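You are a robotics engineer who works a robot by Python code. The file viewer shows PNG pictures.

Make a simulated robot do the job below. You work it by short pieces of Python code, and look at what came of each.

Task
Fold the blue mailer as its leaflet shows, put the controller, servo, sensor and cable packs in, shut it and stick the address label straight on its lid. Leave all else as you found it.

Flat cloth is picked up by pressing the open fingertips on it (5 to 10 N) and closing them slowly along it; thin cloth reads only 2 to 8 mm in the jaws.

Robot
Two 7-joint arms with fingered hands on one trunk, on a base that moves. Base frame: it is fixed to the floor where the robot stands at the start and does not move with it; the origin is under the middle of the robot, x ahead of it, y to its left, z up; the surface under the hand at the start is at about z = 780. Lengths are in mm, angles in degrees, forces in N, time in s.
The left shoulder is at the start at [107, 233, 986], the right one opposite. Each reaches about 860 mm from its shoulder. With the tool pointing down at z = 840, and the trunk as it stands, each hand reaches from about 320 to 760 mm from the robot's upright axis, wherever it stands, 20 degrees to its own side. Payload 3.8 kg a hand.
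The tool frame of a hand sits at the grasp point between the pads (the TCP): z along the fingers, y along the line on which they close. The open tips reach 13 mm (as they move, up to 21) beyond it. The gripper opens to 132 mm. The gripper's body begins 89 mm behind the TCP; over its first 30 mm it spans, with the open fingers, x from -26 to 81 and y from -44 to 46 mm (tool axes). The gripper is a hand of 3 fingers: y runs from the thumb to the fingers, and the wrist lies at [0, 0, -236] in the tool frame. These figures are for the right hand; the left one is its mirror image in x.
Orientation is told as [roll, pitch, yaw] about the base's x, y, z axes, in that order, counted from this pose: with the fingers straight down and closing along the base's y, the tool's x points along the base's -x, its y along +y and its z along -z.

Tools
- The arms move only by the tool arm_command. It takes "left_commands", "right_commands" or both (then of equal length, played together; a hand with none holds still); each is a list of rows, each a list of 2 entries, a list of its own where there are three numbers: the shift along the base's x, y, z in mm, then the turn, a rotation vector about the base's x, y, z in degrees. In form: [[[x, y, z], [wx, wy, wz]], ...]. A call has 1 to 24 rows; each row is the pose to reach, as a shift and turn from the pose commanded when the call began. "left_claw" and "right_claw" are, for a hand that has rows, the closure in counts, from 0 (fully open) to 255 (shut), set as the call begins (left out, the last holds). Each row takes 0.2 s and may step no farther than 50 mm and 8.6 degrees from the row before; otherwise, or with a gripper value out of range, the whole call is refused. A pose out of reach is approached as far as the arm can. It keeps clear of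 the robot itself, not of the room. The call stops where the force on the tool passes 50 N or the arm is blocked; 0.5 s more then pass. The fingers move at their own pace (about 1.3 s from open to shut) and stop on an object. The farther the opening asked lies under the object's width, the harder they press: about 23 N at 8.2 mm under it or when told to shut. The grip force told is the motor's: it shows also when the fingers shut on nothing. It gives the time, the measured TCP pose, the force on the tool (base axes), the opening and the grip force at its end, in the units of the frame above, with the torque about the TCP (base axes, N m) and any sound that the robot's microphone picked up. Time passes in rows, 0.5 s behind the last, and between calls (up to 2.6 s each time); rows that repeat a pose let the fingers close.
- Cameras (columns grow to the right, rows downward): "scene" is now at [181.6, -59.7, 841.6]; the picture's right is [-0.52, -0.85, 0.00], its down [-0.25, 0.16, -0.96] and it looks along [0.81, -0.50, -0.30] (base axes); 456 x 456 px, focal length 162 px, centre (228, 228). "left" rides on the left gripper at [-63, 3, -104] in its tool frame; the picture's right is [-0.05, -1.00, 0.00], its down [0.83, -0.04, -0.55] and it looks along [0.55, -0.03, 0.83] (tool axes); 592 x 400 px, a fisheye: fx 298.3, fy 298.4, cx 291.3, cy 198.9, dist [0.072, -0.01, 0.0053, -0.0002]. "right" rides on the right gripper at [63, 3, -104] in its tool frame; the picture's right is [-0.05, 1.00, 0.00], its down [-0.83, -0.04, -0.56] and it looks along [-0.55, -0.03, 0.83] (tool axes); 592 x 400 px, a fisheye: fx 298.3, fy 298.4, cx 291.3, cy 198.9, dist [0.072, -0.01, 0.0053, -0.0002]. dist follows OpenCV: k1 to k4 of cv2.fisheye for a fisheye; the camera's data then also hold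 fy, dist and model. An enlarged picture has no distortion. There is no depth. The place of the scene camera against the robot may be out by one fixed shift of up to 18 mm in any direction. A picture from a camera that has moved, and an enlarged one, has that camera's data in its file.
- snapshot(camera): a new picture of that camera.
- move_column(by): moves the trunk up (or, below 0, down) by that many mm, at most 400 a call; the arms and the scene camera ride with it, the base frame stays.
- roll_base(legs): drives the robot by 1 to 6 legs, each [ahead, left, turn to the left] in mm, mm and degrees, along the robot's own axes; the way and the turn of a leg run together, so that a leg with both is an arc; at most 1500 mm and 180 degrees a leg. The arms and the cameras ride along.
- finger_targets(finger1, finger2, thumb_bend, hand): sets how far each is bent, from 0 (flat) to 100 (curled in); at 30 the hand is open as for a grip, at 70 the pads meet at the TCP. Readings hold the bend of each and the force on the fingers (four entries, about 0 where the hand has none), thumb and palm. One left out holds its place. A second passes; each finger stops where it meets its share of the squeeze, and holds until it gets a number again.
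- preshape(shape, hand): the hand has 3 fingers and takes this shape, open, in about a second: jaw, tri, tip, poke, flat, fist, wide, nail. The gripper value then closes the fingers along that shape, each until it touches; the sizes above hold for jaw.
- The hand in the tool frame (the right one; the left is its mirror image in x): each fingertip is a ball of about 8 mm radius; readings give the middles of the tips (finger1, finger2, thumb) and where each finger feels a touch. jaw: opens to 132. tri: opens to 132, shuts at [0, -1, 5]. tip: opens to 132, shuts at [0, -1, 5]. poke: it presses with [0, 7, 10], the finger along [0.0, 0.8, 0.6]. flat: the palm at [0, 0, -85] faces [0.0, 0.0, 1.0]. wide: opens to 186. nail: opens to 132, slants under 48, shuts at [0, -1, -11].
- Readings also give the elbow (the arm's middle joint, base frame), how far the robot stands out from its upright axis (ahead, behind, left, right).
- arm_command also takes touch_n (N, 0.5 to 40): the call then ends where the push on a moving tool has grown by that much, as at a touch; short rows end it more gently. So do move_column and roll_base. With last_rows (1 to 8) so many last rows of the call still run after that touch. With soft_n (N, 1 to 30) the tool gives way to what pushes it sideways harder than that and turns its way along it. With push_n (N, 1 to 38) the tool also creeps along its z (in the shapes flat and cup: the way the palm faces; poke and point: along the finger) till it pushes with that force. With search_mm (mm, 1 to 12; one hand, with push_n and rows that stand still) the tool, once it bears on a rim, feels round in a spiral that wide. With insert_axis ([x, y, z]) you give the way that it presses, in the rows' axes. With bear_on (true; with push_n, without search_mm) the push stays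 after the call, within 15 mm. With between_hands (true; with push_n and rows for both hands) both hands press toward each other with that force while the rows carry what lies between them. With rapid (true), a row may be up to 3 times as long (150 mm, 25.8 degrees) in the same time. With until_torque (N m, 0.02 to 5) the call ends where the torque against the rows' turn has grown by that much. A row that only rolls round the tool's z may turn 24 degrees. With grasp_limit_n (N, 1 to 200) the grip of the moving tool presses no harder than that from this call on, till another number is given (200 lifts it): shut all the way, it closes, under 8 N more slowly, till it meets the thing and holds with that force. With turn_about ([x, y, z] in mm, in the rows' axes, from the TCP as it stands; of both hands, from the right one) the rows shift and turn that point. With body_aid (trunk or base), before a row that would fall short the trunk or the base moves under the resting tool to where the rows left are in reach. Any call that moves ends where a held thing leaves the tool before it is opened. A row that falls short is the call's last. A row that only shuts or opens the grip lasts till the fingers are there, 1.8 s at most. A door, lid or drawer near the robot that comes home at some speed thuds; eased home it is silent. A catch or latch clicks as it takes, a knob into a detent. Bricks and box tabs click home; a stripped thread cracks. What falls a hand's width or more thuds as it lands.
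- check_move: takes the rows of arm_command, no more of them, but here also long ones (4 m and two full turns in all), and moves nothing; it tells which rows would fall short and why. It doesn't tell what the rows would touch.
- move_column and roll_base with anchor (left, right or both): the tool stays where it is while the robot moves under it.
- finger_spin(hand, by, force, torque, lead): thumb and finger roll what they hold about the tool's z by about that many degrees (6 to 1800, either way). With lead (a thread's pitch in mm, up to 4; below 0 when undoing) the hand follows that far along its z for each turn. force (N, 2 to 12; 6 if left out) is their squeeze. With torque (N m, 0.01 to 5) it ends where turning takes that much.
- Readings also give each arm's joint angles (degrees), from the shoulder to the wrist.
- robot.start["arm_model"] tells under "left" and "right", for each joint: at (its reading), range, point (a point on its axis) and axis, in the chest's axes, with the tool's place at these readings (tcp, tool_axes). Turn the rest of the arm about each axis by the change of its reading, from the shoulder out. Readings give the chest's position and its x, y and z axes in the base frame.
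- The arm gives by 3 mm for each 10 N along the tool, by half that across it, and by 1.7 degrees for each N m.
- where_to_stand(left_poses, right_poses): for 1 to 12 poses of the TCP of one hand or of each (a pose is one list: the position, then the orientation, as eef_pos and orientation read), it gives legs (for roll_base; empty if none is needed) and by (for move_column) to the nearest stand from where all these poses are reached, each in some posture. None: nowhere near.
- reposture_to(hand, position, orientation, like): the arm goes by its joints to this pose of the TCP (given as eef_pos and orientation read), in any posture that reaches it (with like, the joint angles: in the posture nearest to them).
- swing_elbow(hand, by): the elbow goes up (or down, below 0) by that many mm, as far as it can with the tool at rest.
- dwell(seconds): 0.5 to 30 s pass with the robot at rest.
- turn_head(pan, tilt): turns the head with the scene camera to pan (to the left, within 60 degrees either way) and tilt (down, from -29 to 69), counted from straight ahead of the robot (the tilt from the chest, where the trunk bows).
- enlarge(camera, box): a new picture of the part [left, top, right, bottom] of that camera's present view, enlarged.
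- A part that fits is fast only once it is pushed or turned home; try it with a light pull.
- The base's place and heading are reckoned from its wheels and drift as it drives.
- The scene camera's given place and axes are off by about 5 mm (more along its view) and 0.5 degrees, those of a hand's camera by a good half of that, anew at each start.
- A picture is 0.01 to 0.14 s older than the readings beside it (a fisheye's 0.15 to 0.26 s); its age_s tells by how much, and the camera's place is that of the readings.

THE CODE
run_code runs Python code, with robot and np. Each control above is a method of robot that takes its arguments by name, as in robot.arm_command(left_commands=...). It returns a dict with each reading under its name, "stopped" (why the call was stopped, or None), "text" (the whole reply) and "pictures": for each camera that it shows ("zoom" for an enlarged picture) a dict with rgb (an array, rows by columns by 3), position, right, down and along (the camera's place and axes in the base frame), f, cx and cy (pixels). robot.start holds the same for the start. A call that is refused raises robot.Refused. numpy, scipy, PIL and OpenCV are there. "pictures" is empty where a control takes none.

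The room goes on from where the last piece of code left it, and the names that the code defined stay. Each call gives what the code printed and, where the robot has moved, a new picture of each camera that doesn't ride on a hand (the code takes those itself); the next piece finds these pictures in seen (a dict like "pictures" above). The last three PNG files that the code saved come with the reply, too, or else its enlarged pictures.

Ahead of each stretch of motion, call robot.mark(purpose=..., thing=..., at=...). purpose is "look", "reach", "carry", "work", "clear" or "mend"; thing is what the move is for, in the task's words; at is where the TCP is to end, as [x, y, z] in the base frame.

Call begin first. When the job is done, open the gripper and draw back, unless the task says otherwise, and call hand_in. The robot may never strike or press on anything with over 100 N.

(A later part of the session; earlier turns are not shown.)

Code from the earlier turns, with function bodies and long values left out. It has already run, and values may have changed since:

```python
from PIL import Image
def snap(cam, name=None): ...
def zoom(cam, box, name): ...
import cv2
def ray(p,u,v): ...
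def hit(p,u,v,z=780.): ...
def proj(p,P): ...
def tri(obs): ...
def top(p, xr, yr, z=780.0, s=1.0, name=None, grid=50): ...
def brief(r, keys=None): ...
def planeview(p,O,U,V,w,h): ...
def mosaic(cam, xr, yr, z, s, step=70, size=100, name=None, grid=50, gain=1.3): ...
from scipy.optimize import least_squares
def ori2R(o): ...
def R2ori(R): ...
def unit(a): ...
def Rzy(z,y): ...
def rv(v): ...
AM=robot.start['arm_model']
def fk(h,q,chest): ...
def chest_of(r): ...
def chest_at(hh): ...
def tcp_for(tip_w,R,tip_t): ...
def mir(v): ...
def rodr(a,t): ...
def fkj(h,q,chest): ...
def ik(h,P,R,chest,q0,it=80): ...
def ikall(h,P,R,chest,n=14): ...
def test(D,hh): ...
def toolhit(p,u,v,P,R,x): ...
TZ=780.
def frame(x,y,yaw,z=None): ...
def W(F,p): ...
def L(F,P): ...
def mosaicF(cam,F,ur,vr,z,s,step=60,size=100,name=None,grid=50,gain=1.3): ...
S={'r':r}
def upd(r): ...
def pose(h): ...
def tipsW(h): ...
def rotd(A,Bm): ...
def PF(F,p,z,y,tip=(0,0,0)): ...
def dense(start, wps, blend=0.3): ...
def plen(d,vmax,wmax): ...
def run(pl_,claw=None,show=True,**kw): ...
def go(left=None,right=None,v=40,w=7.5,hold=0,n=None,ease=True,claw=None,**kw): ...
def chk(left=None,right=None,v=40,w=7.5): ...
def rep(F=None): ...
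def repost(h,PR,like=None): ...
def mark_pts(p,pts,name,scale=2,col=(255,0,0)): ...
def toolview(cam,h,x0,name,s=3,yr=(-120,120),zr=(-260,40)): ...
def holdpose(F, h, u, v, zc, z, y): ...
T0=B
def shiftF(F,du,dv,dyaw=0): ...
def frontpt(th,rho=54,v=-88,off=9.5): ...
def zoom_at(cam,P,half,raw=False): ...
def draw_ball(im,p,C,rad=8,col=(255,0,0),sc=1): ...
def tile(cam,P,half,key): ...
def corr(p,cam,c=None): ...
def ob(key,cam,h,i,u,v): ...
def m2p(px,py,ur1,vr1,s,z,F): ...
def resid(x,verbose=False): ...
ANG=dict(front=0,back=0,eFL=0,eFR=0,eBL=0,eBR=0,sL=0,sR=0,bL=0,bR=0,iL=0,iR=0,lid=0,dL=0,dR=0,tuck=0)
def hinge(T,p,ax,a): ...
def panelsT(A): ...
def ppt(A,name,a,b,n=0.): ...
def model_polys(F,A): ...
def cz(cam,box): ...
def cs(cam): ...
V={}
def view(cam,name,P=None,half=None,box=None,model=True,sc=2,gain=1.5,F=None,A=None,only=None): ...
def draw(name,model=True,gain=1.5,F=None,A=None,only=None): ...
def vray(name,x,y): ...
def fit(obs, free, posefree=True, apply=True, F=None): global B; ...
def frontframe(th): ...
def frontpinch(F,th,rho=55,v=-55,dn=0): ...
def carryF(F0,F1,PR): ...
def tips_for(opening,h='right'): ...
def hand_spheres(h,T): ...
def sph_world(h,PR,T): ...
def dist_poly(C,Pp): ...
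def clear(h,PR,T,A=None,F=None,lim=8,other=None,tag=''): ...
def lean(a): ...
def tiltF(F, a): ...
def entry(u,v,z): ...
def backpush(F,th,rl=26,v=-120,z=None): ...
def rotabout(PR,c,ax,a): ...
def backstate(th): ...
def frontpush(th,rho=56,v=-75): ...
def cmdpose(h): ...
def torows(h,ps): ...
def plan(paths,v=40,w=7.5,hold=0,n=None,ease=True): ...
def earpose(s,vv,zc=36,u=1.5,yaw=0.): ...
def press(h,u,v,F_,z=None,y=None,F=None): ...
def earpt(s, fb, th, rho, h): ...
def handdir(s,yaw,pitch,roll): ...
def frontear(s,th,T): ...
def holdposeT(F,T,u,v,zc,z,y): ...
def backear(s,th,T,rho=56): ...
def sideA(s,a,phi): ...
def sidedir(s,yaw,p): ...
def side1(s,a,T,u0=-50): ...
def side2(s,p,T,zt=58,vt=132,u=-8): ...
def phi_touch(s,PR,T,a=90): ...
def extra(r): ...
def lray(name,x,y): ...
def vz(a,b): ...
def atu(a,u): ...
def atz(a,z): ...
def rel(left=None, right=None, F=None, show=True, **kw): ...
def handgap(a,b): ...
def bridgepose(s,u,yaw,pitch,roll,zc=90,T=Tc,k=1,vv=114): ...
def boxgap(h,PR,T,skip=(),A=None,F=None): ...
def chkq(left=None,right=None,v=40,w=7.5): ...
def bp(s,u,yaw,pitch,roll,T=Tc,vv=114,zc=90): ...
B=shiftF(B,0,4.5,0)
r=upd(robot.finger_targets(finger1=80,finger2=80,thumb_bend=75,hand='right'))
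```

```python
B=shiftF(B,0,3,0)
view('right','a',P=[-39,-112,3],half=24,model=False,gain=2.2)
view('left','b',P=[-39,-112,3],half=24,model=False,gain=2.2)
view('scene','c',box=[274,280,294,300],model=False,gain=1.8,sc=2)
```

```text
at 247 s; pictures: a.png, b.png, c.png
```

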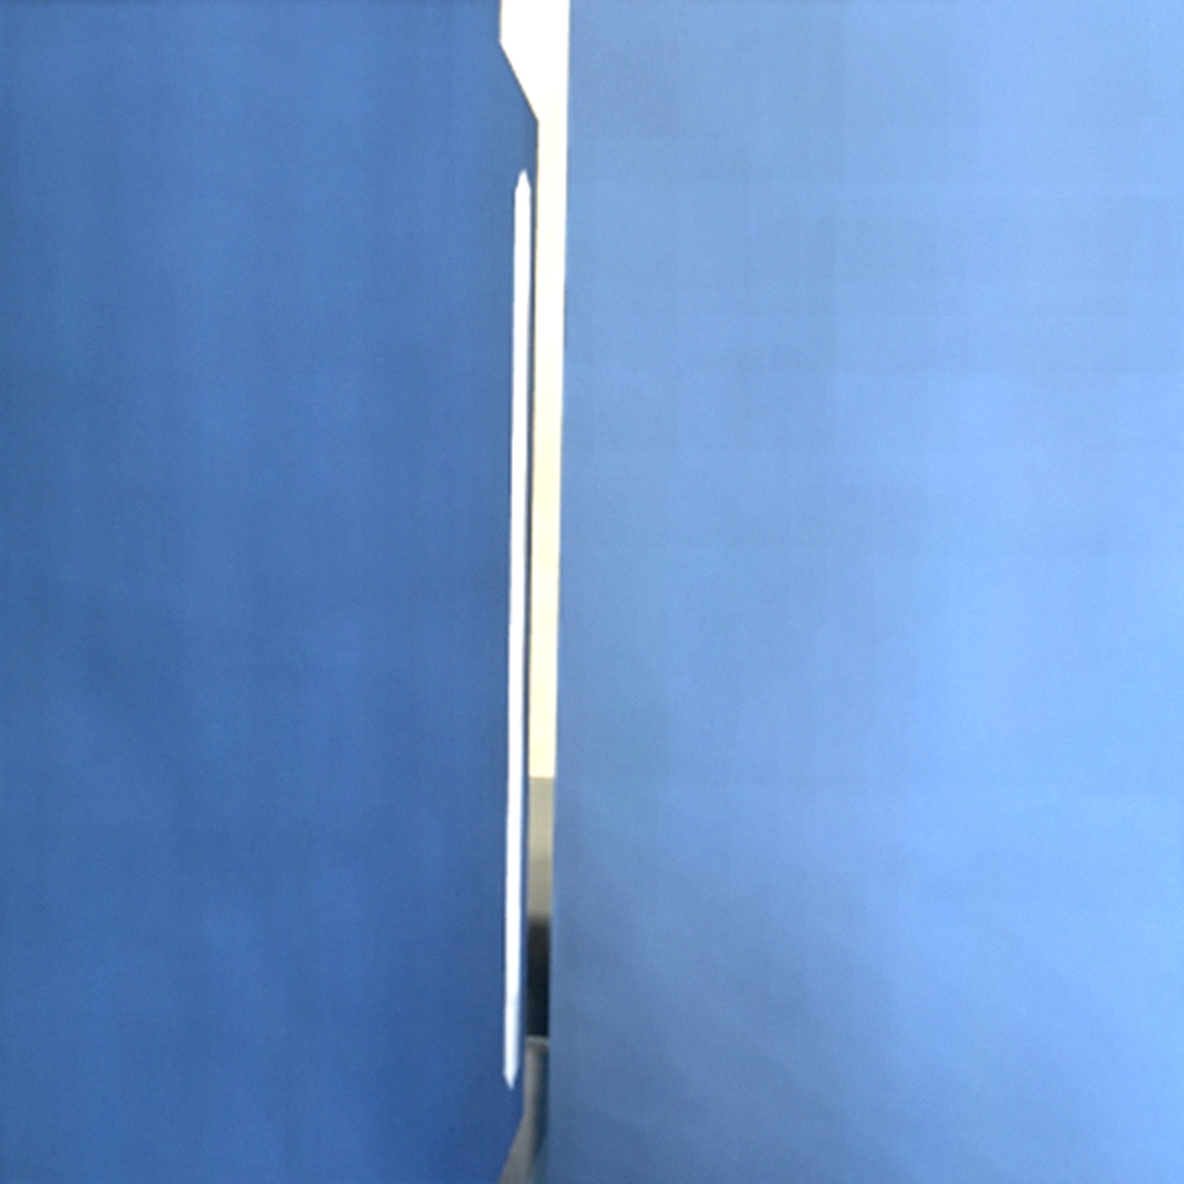

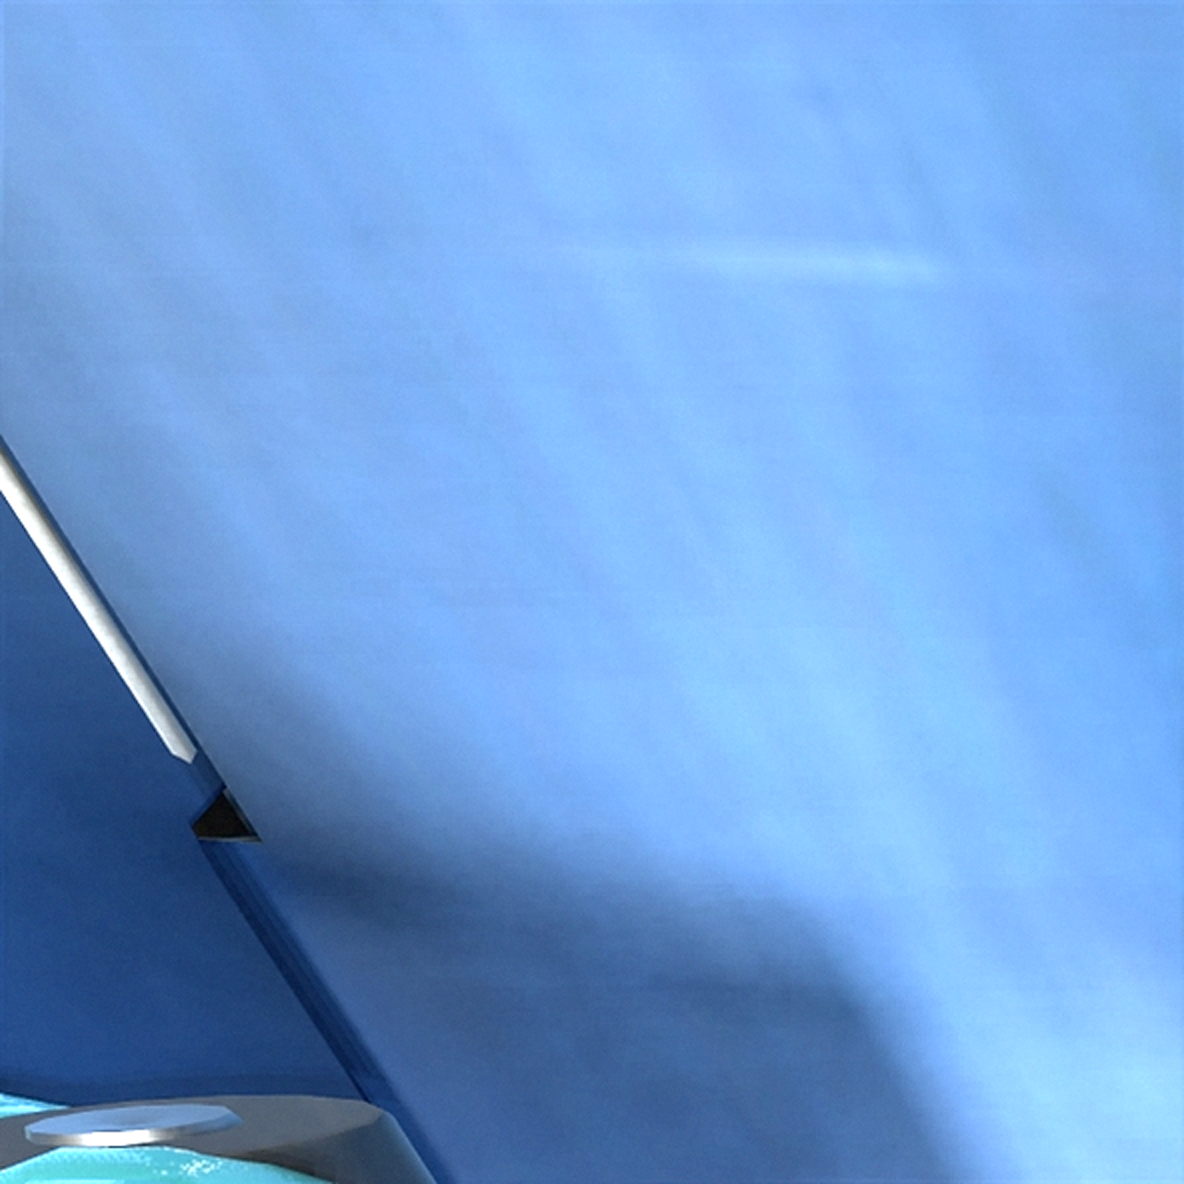

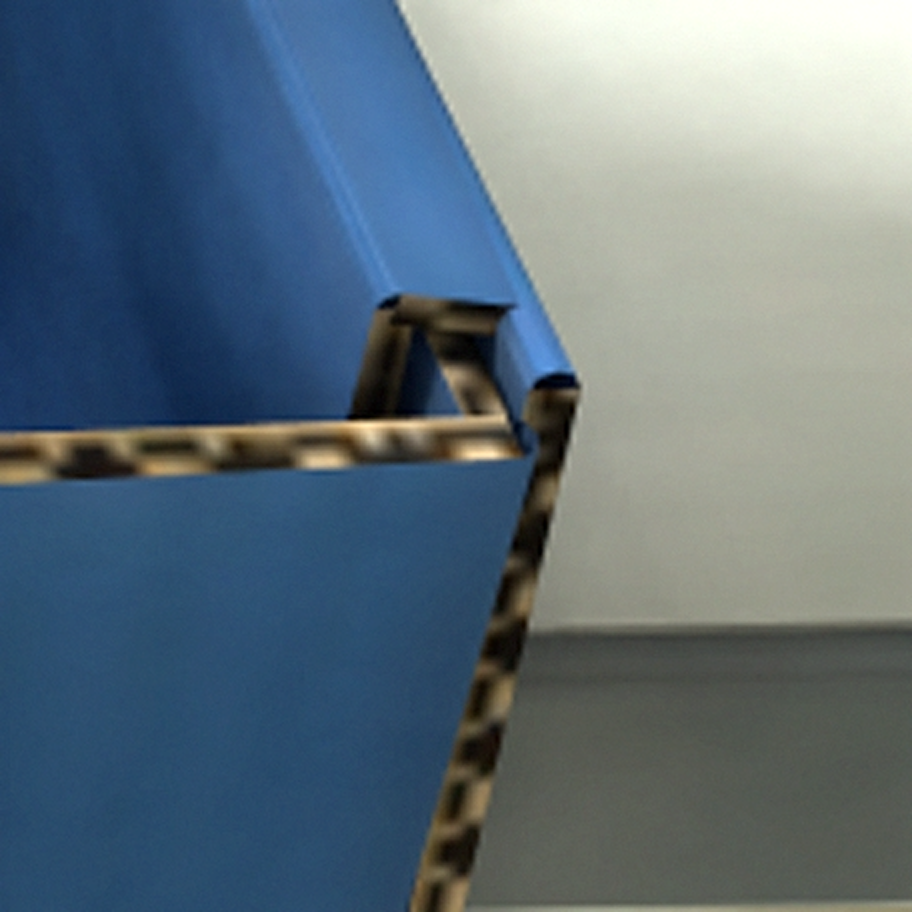

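```python
r=rel(right=[([0,0,-1.4*k],[-0.8*k,0,0]) for k in range(1,6)],turn_about=(B[1]@np.array([0,-8,8])).round(1).tolist()); print(r['right_bend'],r['right_finger_force'])
view('left','b',P=[-39,-118,3],half=24,model=False,gain=2.2)
view('scene','c',box=[274,280,294,300],model=False,gain=1.8,sc=2)
```

```text
t 248.3 stopped: None heard: click, click
 left tcp [  4.1 111.5  49.7] z [-0.0, -0.12, -0.99] y [0.0, -0.99, 0.12] F [2.2 3.1 2.5] open 8.1 ff [10.6, 9.7, 0.1, 0.1, 23.1, 0.0]
      tips [[-7.8, 106.4, 46.6], [15.9, 105.9, 45.7], [4.4, 126.3, 45.0]] q [67, 49, -62, 96, 76, -81, -30]
 right tcp [   3.1 -116.3   32.9] z [0.0, -0.5, -0.87] y [0.0, 0.87, -0.5] F [-1.7 -2.3 17.3] open 12.9 ff [7.6, 8.8, 0.1, 0.0, 18.5, 0.0]
      tips [[-8.8, -107.7, 24.7], [15.1, -107.3, 24.5], [2.3, -130.9, 36.6]] q [113, 7, -134, 69, -62, 67, 156]
["right joints allow a turn about the tool's z of: [20.0, -330.0]", 'heard: click, click']
[69.0, 69.0, 67.0] 17.4
at 248 s; pictures: scene, b.png, c.png
```

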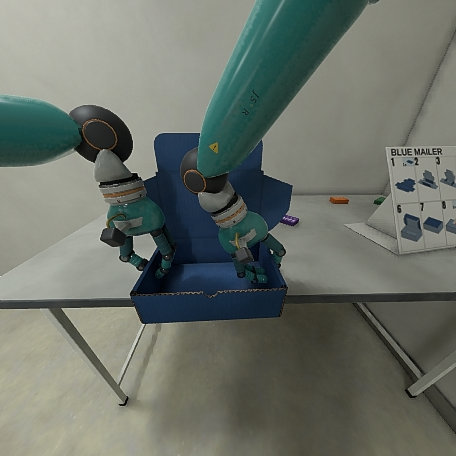

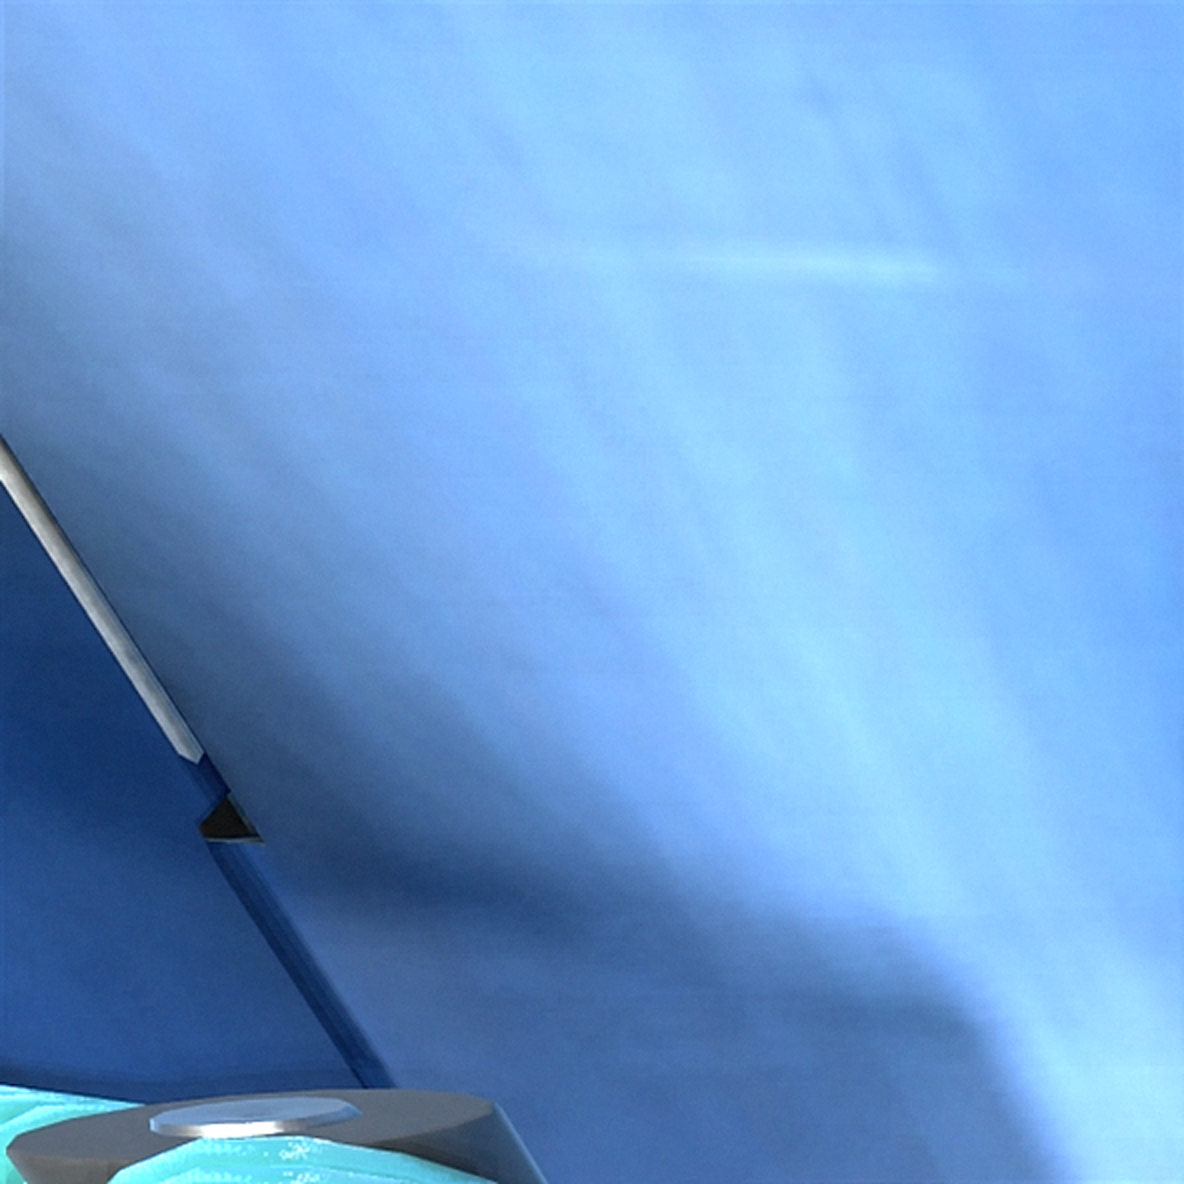

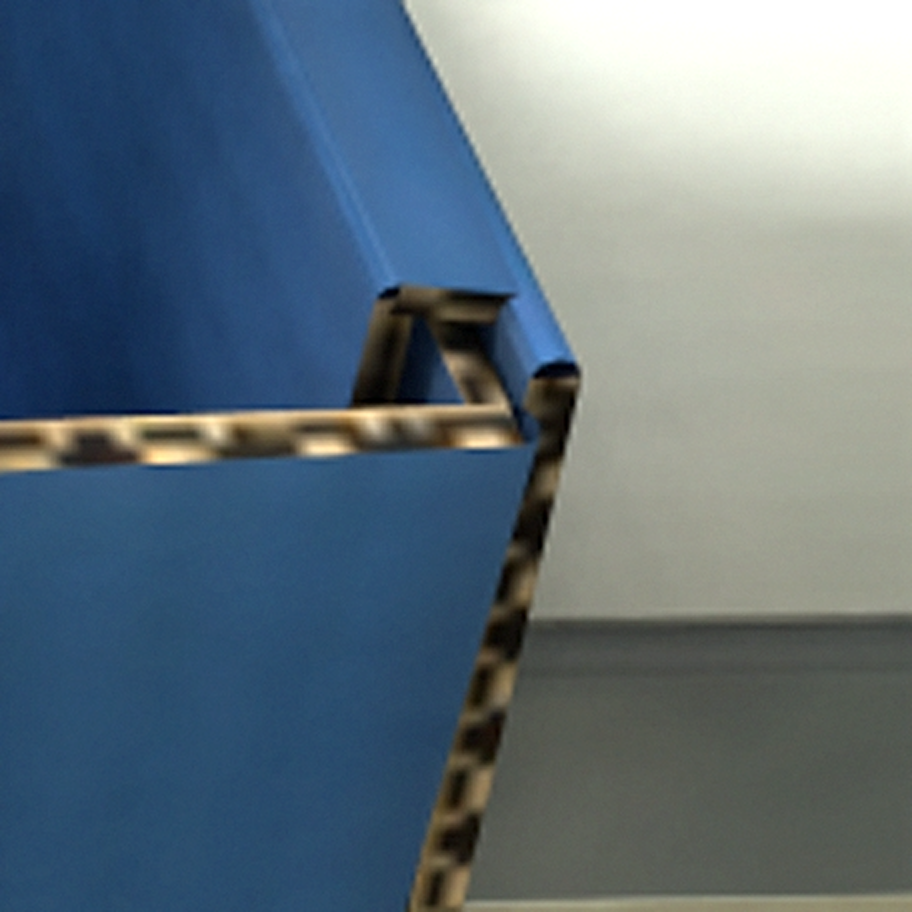

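```python
ANG.update(sR=90,bR=88,iR=92)
robot.mark(purpose='carry',thing='mailer (back onto the table)',at=(pose('right')[0]+B[1]@np.array([72,0,0])).round(0).tolist())
us=[0,5,16,30,44,58,68,72]
r=rel(right=[([d,0,6.0],[0,0,0]) for d in us],left=[([d,0,0.8],[0,0,0]) for d in us])
B=shiftF(B,72,0,0)
view('scene','c',box=[130,200,310,340],model=True,gain=1.6,sc=2)
print({k:v for k,v in robot.start.items() if k in ('stands out','chest position','trunk travel left (down, up)','chest axes')})
```

```text
t 250.2 stopped: None
 left tcp [ 75.1 112.2  49.1] z [-0.01, -0.12, -0.99] y [0.0, -0.99, 0.12] F [-0.9  2.3  0. ] open 7.6 ff [9.7, 9.0, 0.1, 0.0, 21.6, 0.1]
      tips [[63.1, 107.2, 45.8], [87.3, 107.3, 45.4], [75.5, 126.8, 43.7]] q [72, 41, -62, 75, 78, -82, -43]
 right tcp [  73.5 -117.    34.3] z [0.0, -0.5, -0.87] y [0.0, 0.87, -0.5] F [-0.  -2.7  2.5] open 12.8 ff [5.4, 8.5, 0.1, 0.0, 16.9, 0.0]
      tips [[61.9, -108.3, 26.3], [85.3, -107.8, 24.4], [73.3, -129.7, 37.4]] q [102, 3, -128, 39, -66, 79, 139]
["left joints allow a turn about the tool's z of: [130.0, -220.0]", "right joints allow a turn about the tool's z of: [30.0, -310.0]"]
{'trunk travel left (down, up)': [-275.0, 207.0], 'stands out': [602.0, 294.0, 337.0, 599.0], 'chest position': [58.8, 0.2, 978.4], 'chest axes': [[0.8296, 0.0, -0.5584], [0.0, 1.0, 0.0], [0.5584, 0.0, 0.8296]]}
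at 250 s; pictures: scene, c.png
```

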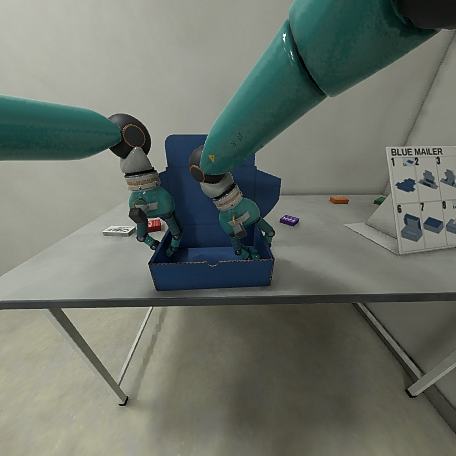

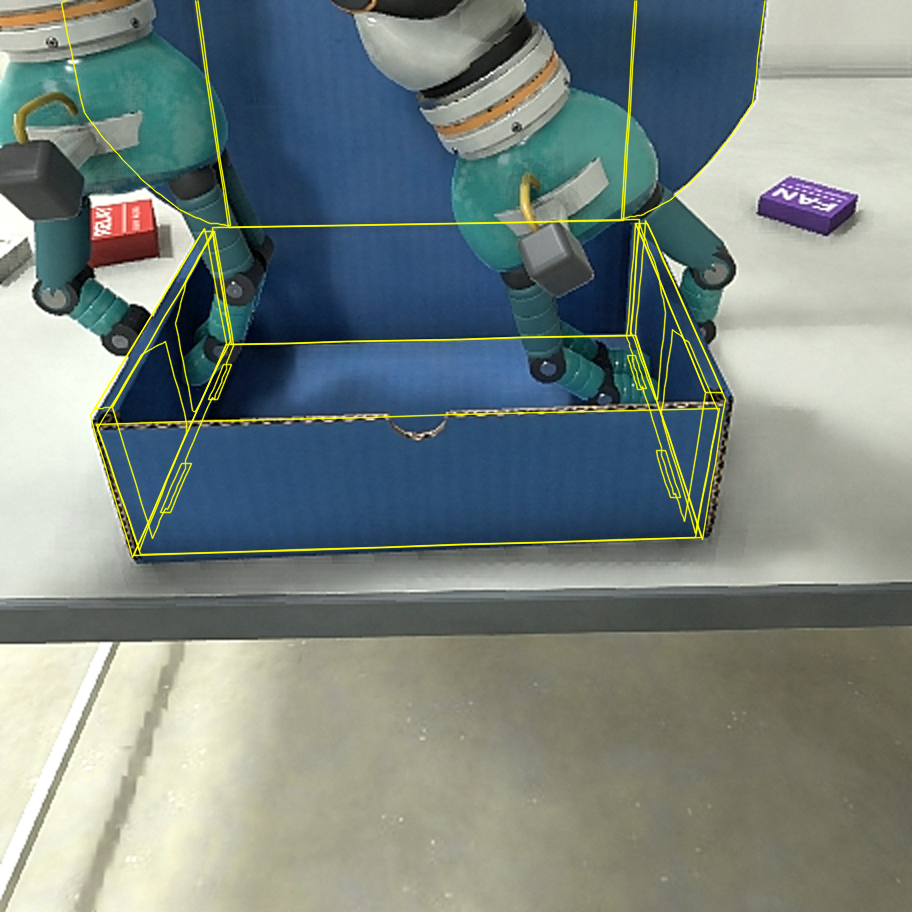

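```python
view('scene','a',box=[324,186,354,216],model=False,gain=1.2)
view('scene','b',box=[362,185,392,215],model=False,gain=1.2)
view('scene','c',box=[330,135,456,261],model=False,gain=1.1)
```

```text
at 250 s; pictures: a.png, b.png, c.png
```

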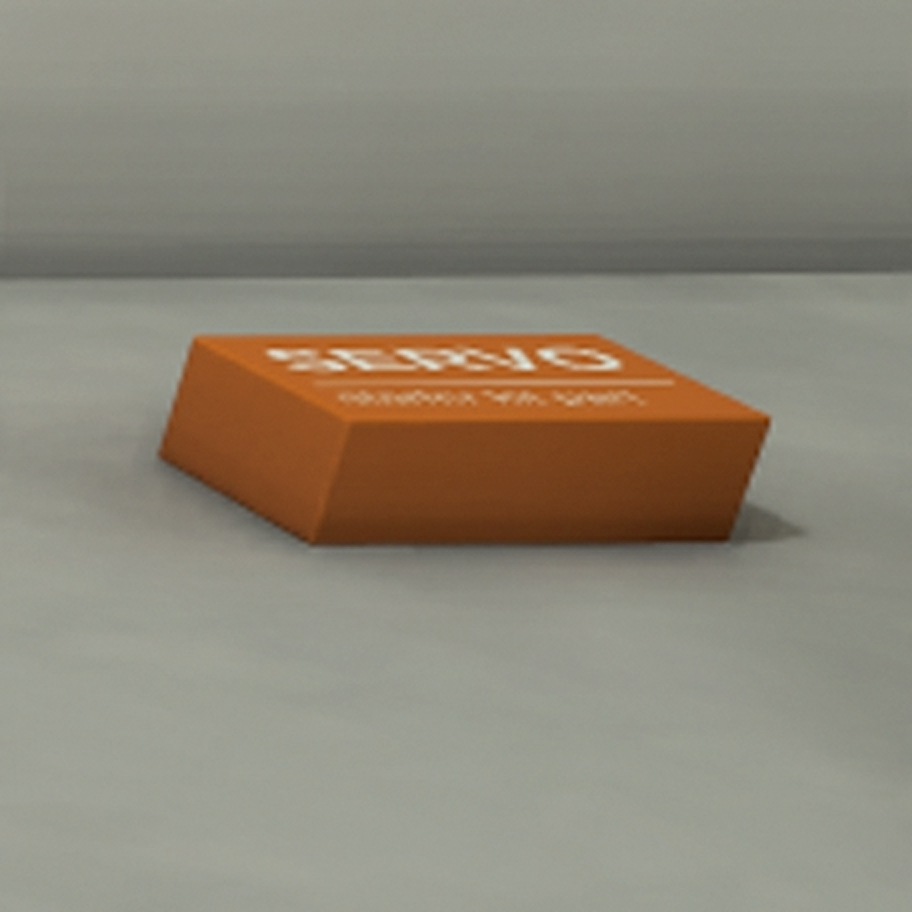

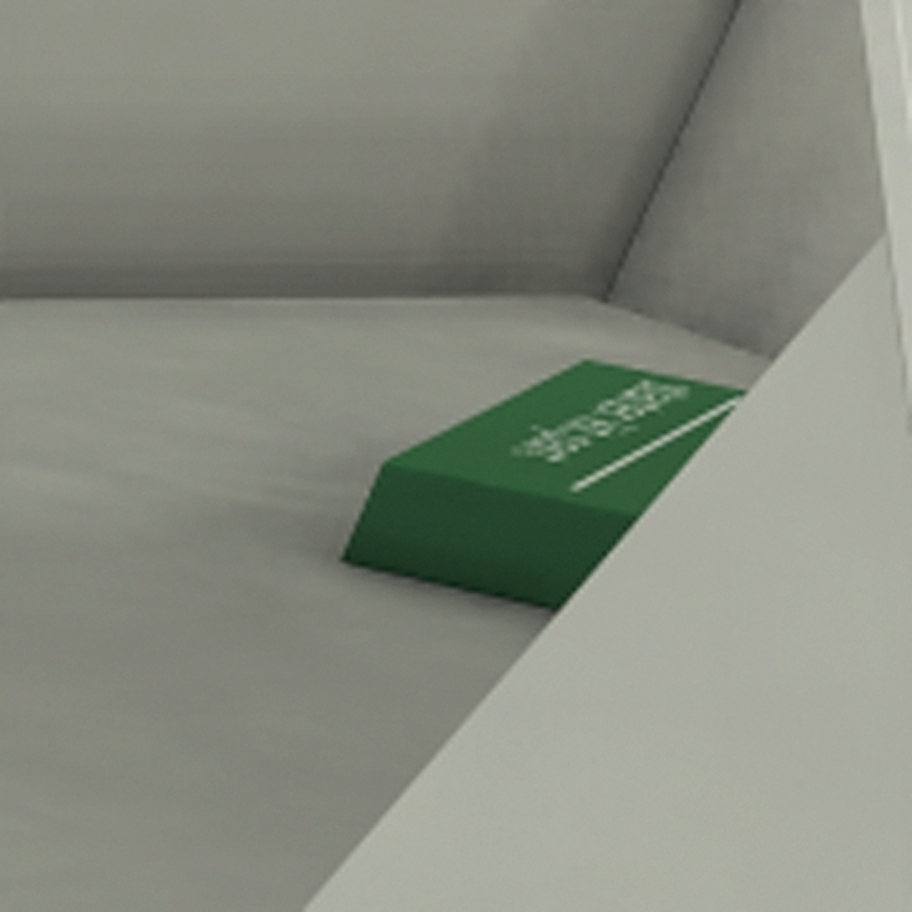

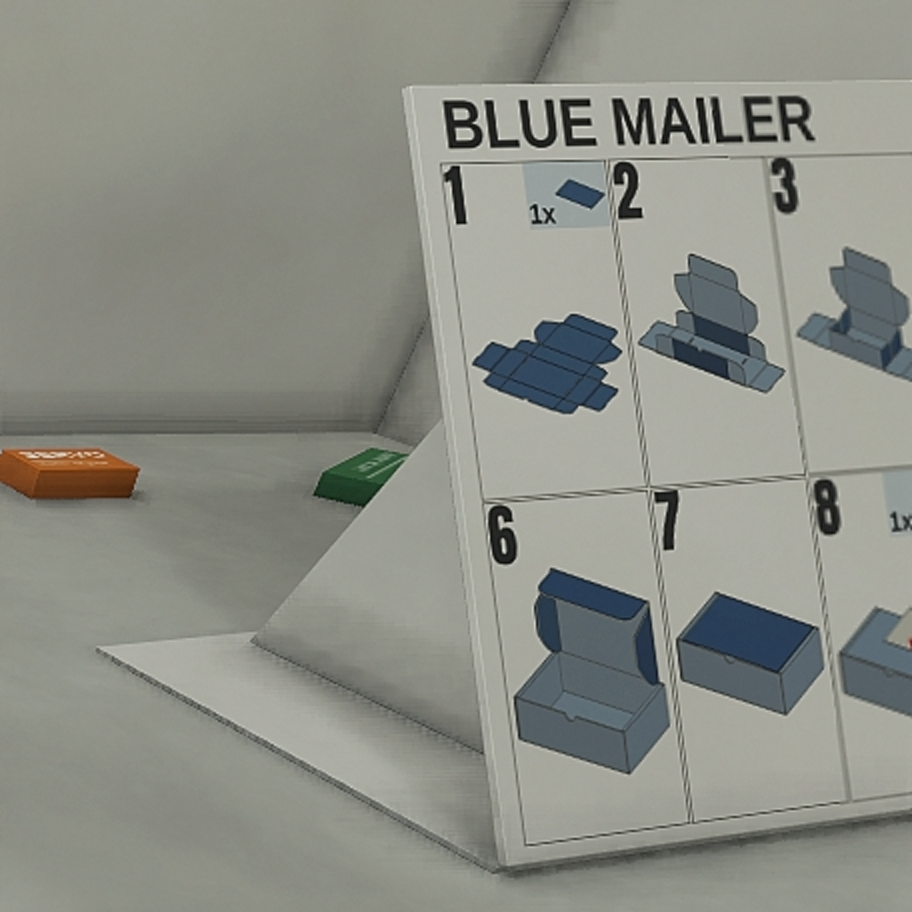

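```python
PK={}
def packfit(name,obs,init,fix=None,wz=0.0):
    # obs: (view,x,y,sa,sb,top); params u,v,yaw,La,Lb,H in T0
    rays=[vray(*o[:3]) for o in obs]; x0=np.array(init,float)
    def pt(x,sa,sb,top): 
        c,s=np.cos(np.radians(x[2])),np.sin(np.radians(x[2])); a,b=sa*x[3]/2,sb*x[4]/2
        return W(T0,[x[0]+c*a-s*b,x[1]+s*a+c*b,top*x[5]])
    wts=np.array(fix if fix is not None else [0,0,0,0.002,0.002,0.002])
    def res(x): return np.r_[np.concatenate([np.cross(pt(x,*o[3:6])-c,w) for o,(c,w) in zip(obs,rays)]),(x-x0)*wts]
    s=least_squares(res,x0); PK[name]=s.x; print(name,s.x.round(1),'res',np.linalg.norm(s.fun[:3*len(obs)].reshape(-1,3),axis=1).round(1)); return s.x
def tz(a,z=0):
    o,w=vray(*a); return L(T0,o+w*(TZ+z-o[2])/w[2])
packfit('SERVO',[('a',195,337,1,1,1),('a',600,335,1,-1,1),('a',771,418,-1,-1,1),('a',351,422,-1,1,1),('a',159,456,1,1,0),('a',314,545,-1,1,0),('a',731,541,-1,-1,0)],[420,-586,0,55,70,22])
packfit('CTRL',[('b',385,466,-1,1,1),('b',588,360,1,1,1),('b',342,560,-1,1,0)],[395,-795,-60,90,60,22],fix=[0,0,0,0.002,0.3,0.002])
print('back edge',tz(('a',20,277)),tz(('a',880,271)),'corner',tz(('b',608,299)),'right edge',tz(('b',772,358)))
print('leaflet',tz(('c',498,872)),tz(('c',97,650)),tz(('c',900,815)))
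print('camera',L(T0,V['c'][0]['position']))
print('robot axis',L(T0,np.array([*S['r']['robot x, y, heading'][:2],780.])),S['r']['stands out'])
```

```text
SERVO [ 432.2 -607.4   -0.3   45.3   70.3   21.4] res [0.1 0.3 0.4 0.2 0.1 0.3 0.2]
CTRL [ 415.5 -833.7  -55.9  101.    60.    16.5] res [0.1 0.  0.1]
back edge [ 562.2 -606.6    0. ] [ 562.1 -776.     0. ] corner [ 559.5 -948.7    0. ] right edge [ 521.2 -946.8    0. ]
leaflet [ -11.9 -499.     0. ] [ 177.7 -466.9    0. ] [  21.8 -700.3    0. ]
camera [-365.9  -17.4  280.4]
robot axis [-579.3  -11.1    0. ] [594.0, 280.0, 439.0, 317.0]
at 250 s; pictures: none, as the robot has not moved
```

View /workdir/runs/start0/left.png

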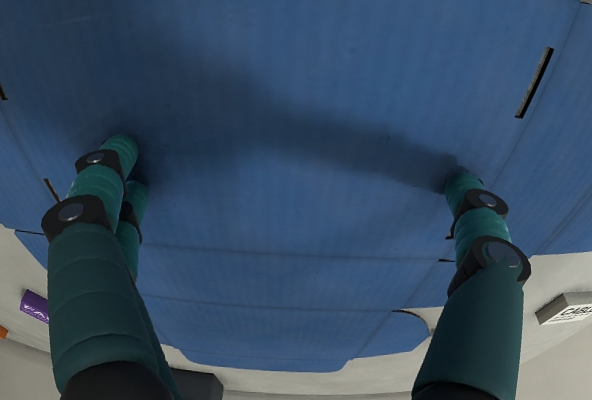

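View /workdir/runs/start0/right.png

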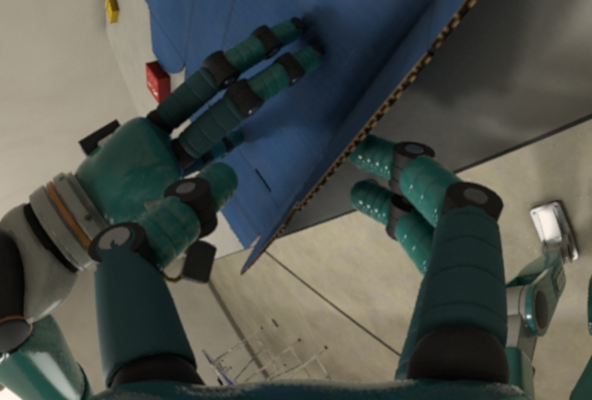

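View /workdir/runs/start0/scene.png

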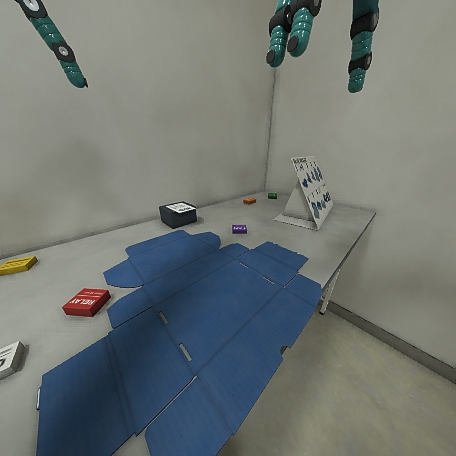

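```python
def PT(p,z,y): return PF(T0,p,z,y)
def posel(PR): return PR[0].round(1).tolist()+R2ori(PR[1]).round(1).tolist()
def wts(left=None,right=None):
    kw={}
    if left: kw['left_poses']=[posel(p) for p in left]
    if right: kw['right_poses']=[posel(p) for p in right]
    r=robot.where_to_stand(**kw); return {k:v for k,v in r.items() if k not in('pictures',)}
ca,sa=np.cos(np.radians(-56)),np.sin(np.radians(-56))
yc=[-sa,ca,0]
for t in (0,20,35,50):
    z=np.array([ca*np.sin(np.radians(t)),sa*np.sin(np.radians(t)),-np.cos(np.radians(t))])
    print(t,wts(right=[PT([415,-834,15],z,yc)]))
for k,p in robot.start['pictures'].items(): print(k,np.round(p['position']),np.round(p['along'],2))
```

```text
0 {'stopped': None, 'text': 'legs: [[375.0, -525.0, 0.0], [0.0, 0.0, 15.0]]\nby: -100.0', 'legs': [[375.0, -525.0, 0.0], [0.0, 0.0, 15.0]], 'by': -100.0}
20 {'stopped': None, 'text': 'legs: [[375.0, -300.0, 0.0], [0.0, 0.0, 15.0]]\nby: -100.0', 'legs': [[375.0, -300.0, 0.0], [0.0, 0.0, 15.0]], 'by': -100.0}
35 {'stopped': None, 'text': 'legs: [[375.0, -300.0, 0.0]]\nby: -100.0', 'legs': [[375.0, -300.0, 0.0]], 'by': -100.0}
50 {'stopped': None, 'text': 'legs: [[375.0, -225.0, 0.0]]\nby: -100.0', 'legs': [[375.0, -225.0, 0.0]], 'by': -100.0}
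scene [182. -60. 842.] [ 0.8 -0.5 -0.3]
right [ 263. -292. 1057.] [ 0.6 -0.  -0.8]
left [ 578.   16. 1057.] [-0.6 -0.  -0.8]
at 250 s; pictures: scene
```

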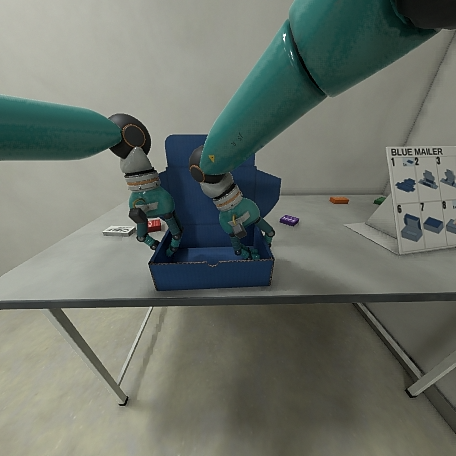

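```python
robot.mark(purpose='look',thing='own legs against the table edge',at=pose('right')[0].round(0).tolist())
r=upd(robot.turn_head(pan=0,tilt=69))
view('scene','c',model=False,gain=1.3)
print(L(T0,V['c'][0]['position']),V['c'][0]['along'])
```

```text
[-390.3  -16.8  231.8] [ 0.5  0.1 -0.8]
at 252 s; pictures: scene, c.png
```

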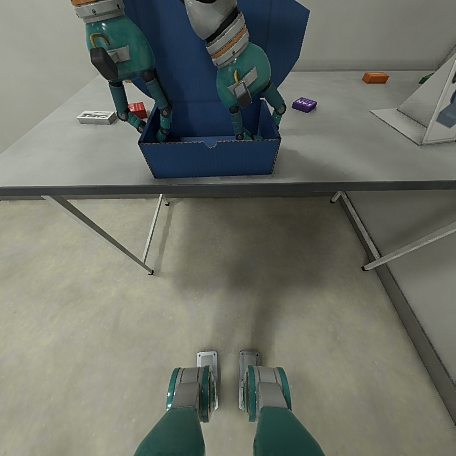

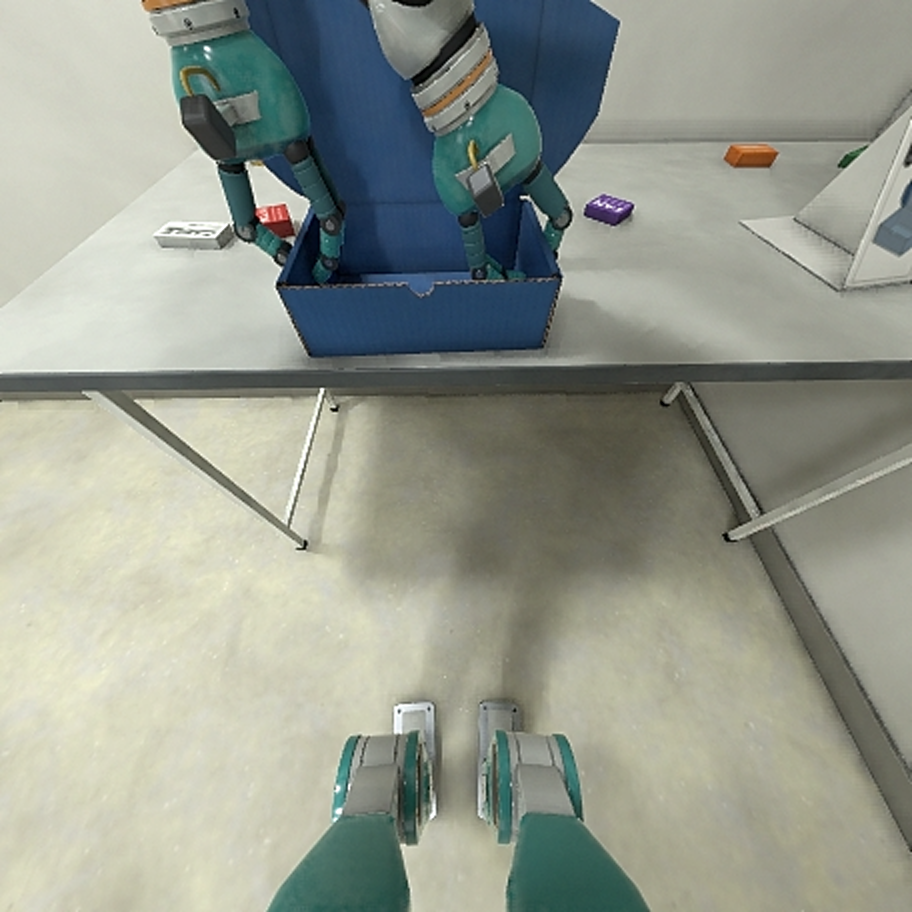

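```python
ax=L(T0,np.array([*S['r']['robot x, y, heading'][:2],780.]))
for n,p in (('toeL',(415,703)),('toeR',(500,702)),('legL',(302,547)),('legR',(731,539)),('skirt',(905,830)),('skirt2',(760,550))): print(n,(tz(('c',*p),-775)).round(0))
for n,p in (('kneeL',(384,735)),('kneeR',(532,734)),('thighL bottom',(340,908)),('thighR bottom',(578,908)),('thighL start',(368,815))):
    print(n,[(z,(tz(('c',*p),z)-ax).round(0)[:2].tolist()) for z in (-100,-200,-300,-400)])
print('table left edge',tz(('c',0,305)),tz(('c',190,150)))
print(S['r']['chest position'],S['r']['chest axes'])
```

```text
toeL [-468.   88. -775.]
toeR [-470. -123. -775.]
legL [ -72.  460. -775.]
legR [ -70. -891. -775.]
skirt [-702. -961. -775.]
skirt2 [-107. -965. -775.]
kneeL [(-100, [144.0, 52.0]), (-200, [130.0, 69.0]), (-300, [117.0, 87.0]), (-400, [103.0, 104.0])]
kneeR [(-100, [142.0, -64.0]), (-200, [128.0, -82.0]), (-300, [114.0, -99.0]), (-400, [100.0, -117.0])]
thighL bottom [(-100, [59.0, 71.0]), (-200, [20.0, 95.0]), (-300, [-19.0, 118.0]), (-400, [-58.0, 141.0])]
thighR bottom [(-100, [56.0, -81.0]), (-200, [16.0, -104.0]), (-300, [-24.0, -127.0]), (-400, [-64.0, -150.0])]
thighL start [(-100, [100.0, 59.0]), (-200, [74.0, 78.0]), (-300, [47.0, 98.0]), (-400, [20.0, 117.0])]
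table left edge [-14.3 528.5   0. ] [548.9 538.    0. ]
[-168.8, -298.4, 1177.8] [[0.9803, 0.1224, -0.1551], [-0.1239, 0.9923, 0.0001], [0.1539, 0.0191, 0.9879]]
at 252 s; pictures: none, as the robot has not moved
```

```python
LEAF=np.array([W(T0,p) for p in ([-12,-499,0],[51,-895,0],[198,-864,258],[135,-468,258])])
def chest_at(u,v,hd,tr):
    ahead=np.interp(tr,[0,100,200],[58.8,30,-10]); bow=np.interp(tr,[0,100,200],[33.9,23,8.9])
    Rz=T0[1]@rv([0,0,hd]); P=W(T0,[u,v,0]); P=P+Rz@np.array([ahead,0,0]); P[2]=978+tr
    return P,Rz@rv([0,bow,0])
def armsph(pts):
    sh,el,wr=pts[1],pts[3],pts[5]
    C=[sh+(el-sh)*k for k in np.linspace(0,1,6)]+[el+(wr-el)*k for k in np.linspace(0,1,9)]
    return np.array(C),np.r_[[58]*6,np.linspace(56,42,9)]
def envgap(C,rad,lid=True):
    d={'leaf':(dist_poly(C,LEAF)-rad).min()}; Cl=L(T0,C)
    d['rwall']=(Cl[:,1]+950-rad).min(); d['bwall']=(562-Cl[:,0]-rad).min()
    if lid:
        mp=model_polys(B,ANG); d['lid']=min((dist_poly(C,mp[k])-rad).min() for k in ('lid','tuck','dL','dR'))
    k=min(d,key=d.get); return round(float(d[k])),k
print([round(float(np.linalg.norm(np.array(AM['right']['point'][i])-AM['right']['point'][j]))) for i,j in ((1,3),(3,5))])
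def tiltz(t,az): return np.array([np.cos(np.radians(az))*np.sin(np.radians(t)),np.sin(np.radians(az))*np.sin(np.radians(t)),-np.cos(np.radians(t))])
def swivel(h,PR,chest,q0s):
    out=[]
    for q0 in q0s:
        q,e,pts=ik(h,PR[0],PR[1],chest,q0,it=50)
        if e<2: out.append((envgap(*armsph(pts)),q.round().astype(int).tolist(),L(T0,pts[3]).round().astype(int).tolist()))
    return out
import time; t0=time.time()
q0s=[[70,24,-64,79,58,-84,-28],[110,15,-130,70,-40,45,140]]
for h in ('right','left'):
  for (u,v,hd) in ([(-215,-480,0),(-215,-520,12),(-215,-380,0),(-215,-250,-10)] if h=='right' else [(-240,-560,-30),(-240,-520,-45),(-240,-440,-45)]):
    for tr in (100,200):
        best=[]
        for t in (15,30,45,60):
            PR=PT([415,-834,14],tiltz(t,-56),np.array(yc)*(1 if h=='right' else -1))
            for o in swivel(h,PR,chest_at(u,v,hd,tr),q0s): best.append((t,)+o)
        print(h,u,v,hd,tr); 
        for b in sorted(best,key=lambda b:-b[1][0])[:3]: print('    ',b)
print(time.time()-t0)
```

```text
[324, 299]
right -215 -480 0 100
     (15, (-35, 'leaf'), [89, 62, -65, 75, 71, -85, -1], [114, -915, 269])
     (30, (-40, 'leaf'), [89, 62, -70, 85, 56, -87, 12], [114, -915, 266])
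     (45, (-42, 'leaf'), [89, 60, -75, 91, 40, -92, 22], [120, -904, 255])
right -215 -480 0 200
     (15, (27, 'leaf'), [90, 42, -113, 48, -76, 55, 171], [121, -828, 383])
     (15, (-24, 'leaf'), [70, 41, -61, 47, 61, -75, -12], [96, -848, 307])
     (30, (-40, 'leaf'), [68, 43, -66, 61, 45, -76, 4], [88, -858, 298])
right -215 -520 12 100
     (45, (-41, 'leaf'), [85, 73, -76, 103, 45, -96, 33], [165, -931, 277])
     (60, (-43, 'leaf'), [86, 67, -84, 103, 32, -105, 40], [180, -907, 259])
     (30, (-58, 'rwall'), [81, 77, -67, 99, 58, -89, 22], [150, -950, 283])
right -215 -520 12 200
     (60, (20, 'leaf'), [97, 33, -147, 77, 65, -66, 66], [190, -740, 399])
     (30, (-25, 'leaf'), [62, 58, -67, 78, 49, -80, 18], [128, -913, 314])
     (15, (-27, 'rwall'), [61, 59, -61, 70, 64, -77, 3], [125, -919, 319])
right -215 -380 0 100
     (15, (2, 'leaf'), [109, 70, -107, 67, -84, 63, 167], [104, -825, 347])
     (60, (-9, 'leaf'), [123, 53, -144, 91, 50, -66, 55], [150, -744, 378])
     (60, (-36, 'leaf'), [76, 65, -68, 92, 19, -91, 20], [79, -843, 224])
right -215 -380 0 200
     (15, (11, 'leaf'), [82, 46, -105, 34, -75, 57, 153], [106, -755, 357])
     (15, (-19, 'leaf'), [69, 44, -56, 34, 64, -70, -29], [90, -762, 311])
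     (60, (-21, 'leaf'), [90, 37, -137, 63, 51, -59, 51], [125, -711, 370])
right -215 -250 -10 100
     (30, (-33, 'leaf'), [105, 58, -103, 49, -96, 55, 159], [66, -704, 310])
     (60, (-40, 'leaf'), [118, 49, -144, 71, 49, -49, 43], [94, -661, 348])
     (45, (-44, 'leaf'), [80, 59, -58, 65, 35, -70, -10], [28, -731, 225])
right -215 -250 -10 200
     (60, (-48, 'leaf'), [79, 28, -135, 25, 62, -38, 24], [57, -601, 295])
     (60, (-51, 'leaf'), [66, 30, -65, 25, 8, -46, 6], [34, -617, 260])
left -240 -560 -30 100
     (45, (56, 'leaf'), [132, 36, -146, 84, 1, -10, 56], [224, -525, 406])
     (60, (35, 'leaf'), [72, 48, -56, 90, 25, -37, -41], [236, -374, 162])
     (60, (18, 'leaf'), [112, 51, -117, 90, -5, -28, 33], [263, -440, 326])
left -240 -560 -30 200
     (45, (49, 'leaf'), [98, 23, -139, 56, -27, -4, 80], [190, -527, 390])
     (60, (33, 'leaf'), [82, 33, -111, 61, -24, -18, 46], [208, -457, 327])
     (30, (32, 'leaf'), [85, 24, -97, 39, -81, 36, 97], [188, -512, 335])
left -240 -520 -45 100
     (45, (45, 'leaf'), [129, 57, -142, 94, 19, -19, 32], [272, -506, 407])
     (60, (28, 'leaf'), [63, 63, -51, 99, 18, -40, -26], [281, -370, 183])
     (60, (21, 'leaf'), [106, 68, -115, 100, -3, -35, 30], [302, -438, 328])
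left -240 -520 -45 200
     (45, (79, 'leaf'), [96, 41, -135, 70, 5, -13, 44], [241, -520, 409])
     (30, (68, 'leaf'), [84, 44, -101, 58, -93, 31, 120], [248, -495, 365])
     (60, (60, 'leaf'), [79, 49, -110, 74, -18, -28, 42], [257, -456, 343])
left -240 -440 -45 100
     (60, (67, 'leaf'), [72, 51, -54, 85, 20, -41, -31], [274, -369, 170])
     (45, (45, 'leaf'), [80, 50, -55, 78, 44, -51, -48], [279, -400, 199])
     (60, (42, 'leaf'), [110, 54, -118, 85, 4, -32, 31], [285, -435, 323])
left -240 -440 -45 200
     (60, (44, 'leaf'), [81, 35, -111, 54, -9, -21, 40], [223, -447, 323])
     (60, (34, 'leaf'), [59, 33, -59, 54, 12, -22, -30], [205, -400, 235])
     (45, (19, 'leaf'), [67, 31, -61, 47, 48, -33, -60], [209, -433, 268])
4.273116111755371
at 252 s; pictures: none, as the robot has not moved
```

```python
p=robot.start['pictures']['left']; Image.fromarray(cv2.resize(np.asarray(p['rgb']),None,fx=2,fy=2,interpolation=cv2.INTER_CUBIC)).save('a.png')
view('scene','c',box=[100,330,356,456],model=False,gain=1.3)
print(S['r']['stands out'])
```

```text
[594.0, 280.0, 439.0, 317.0]
at 252 s; pictures: a.png, c.png
```

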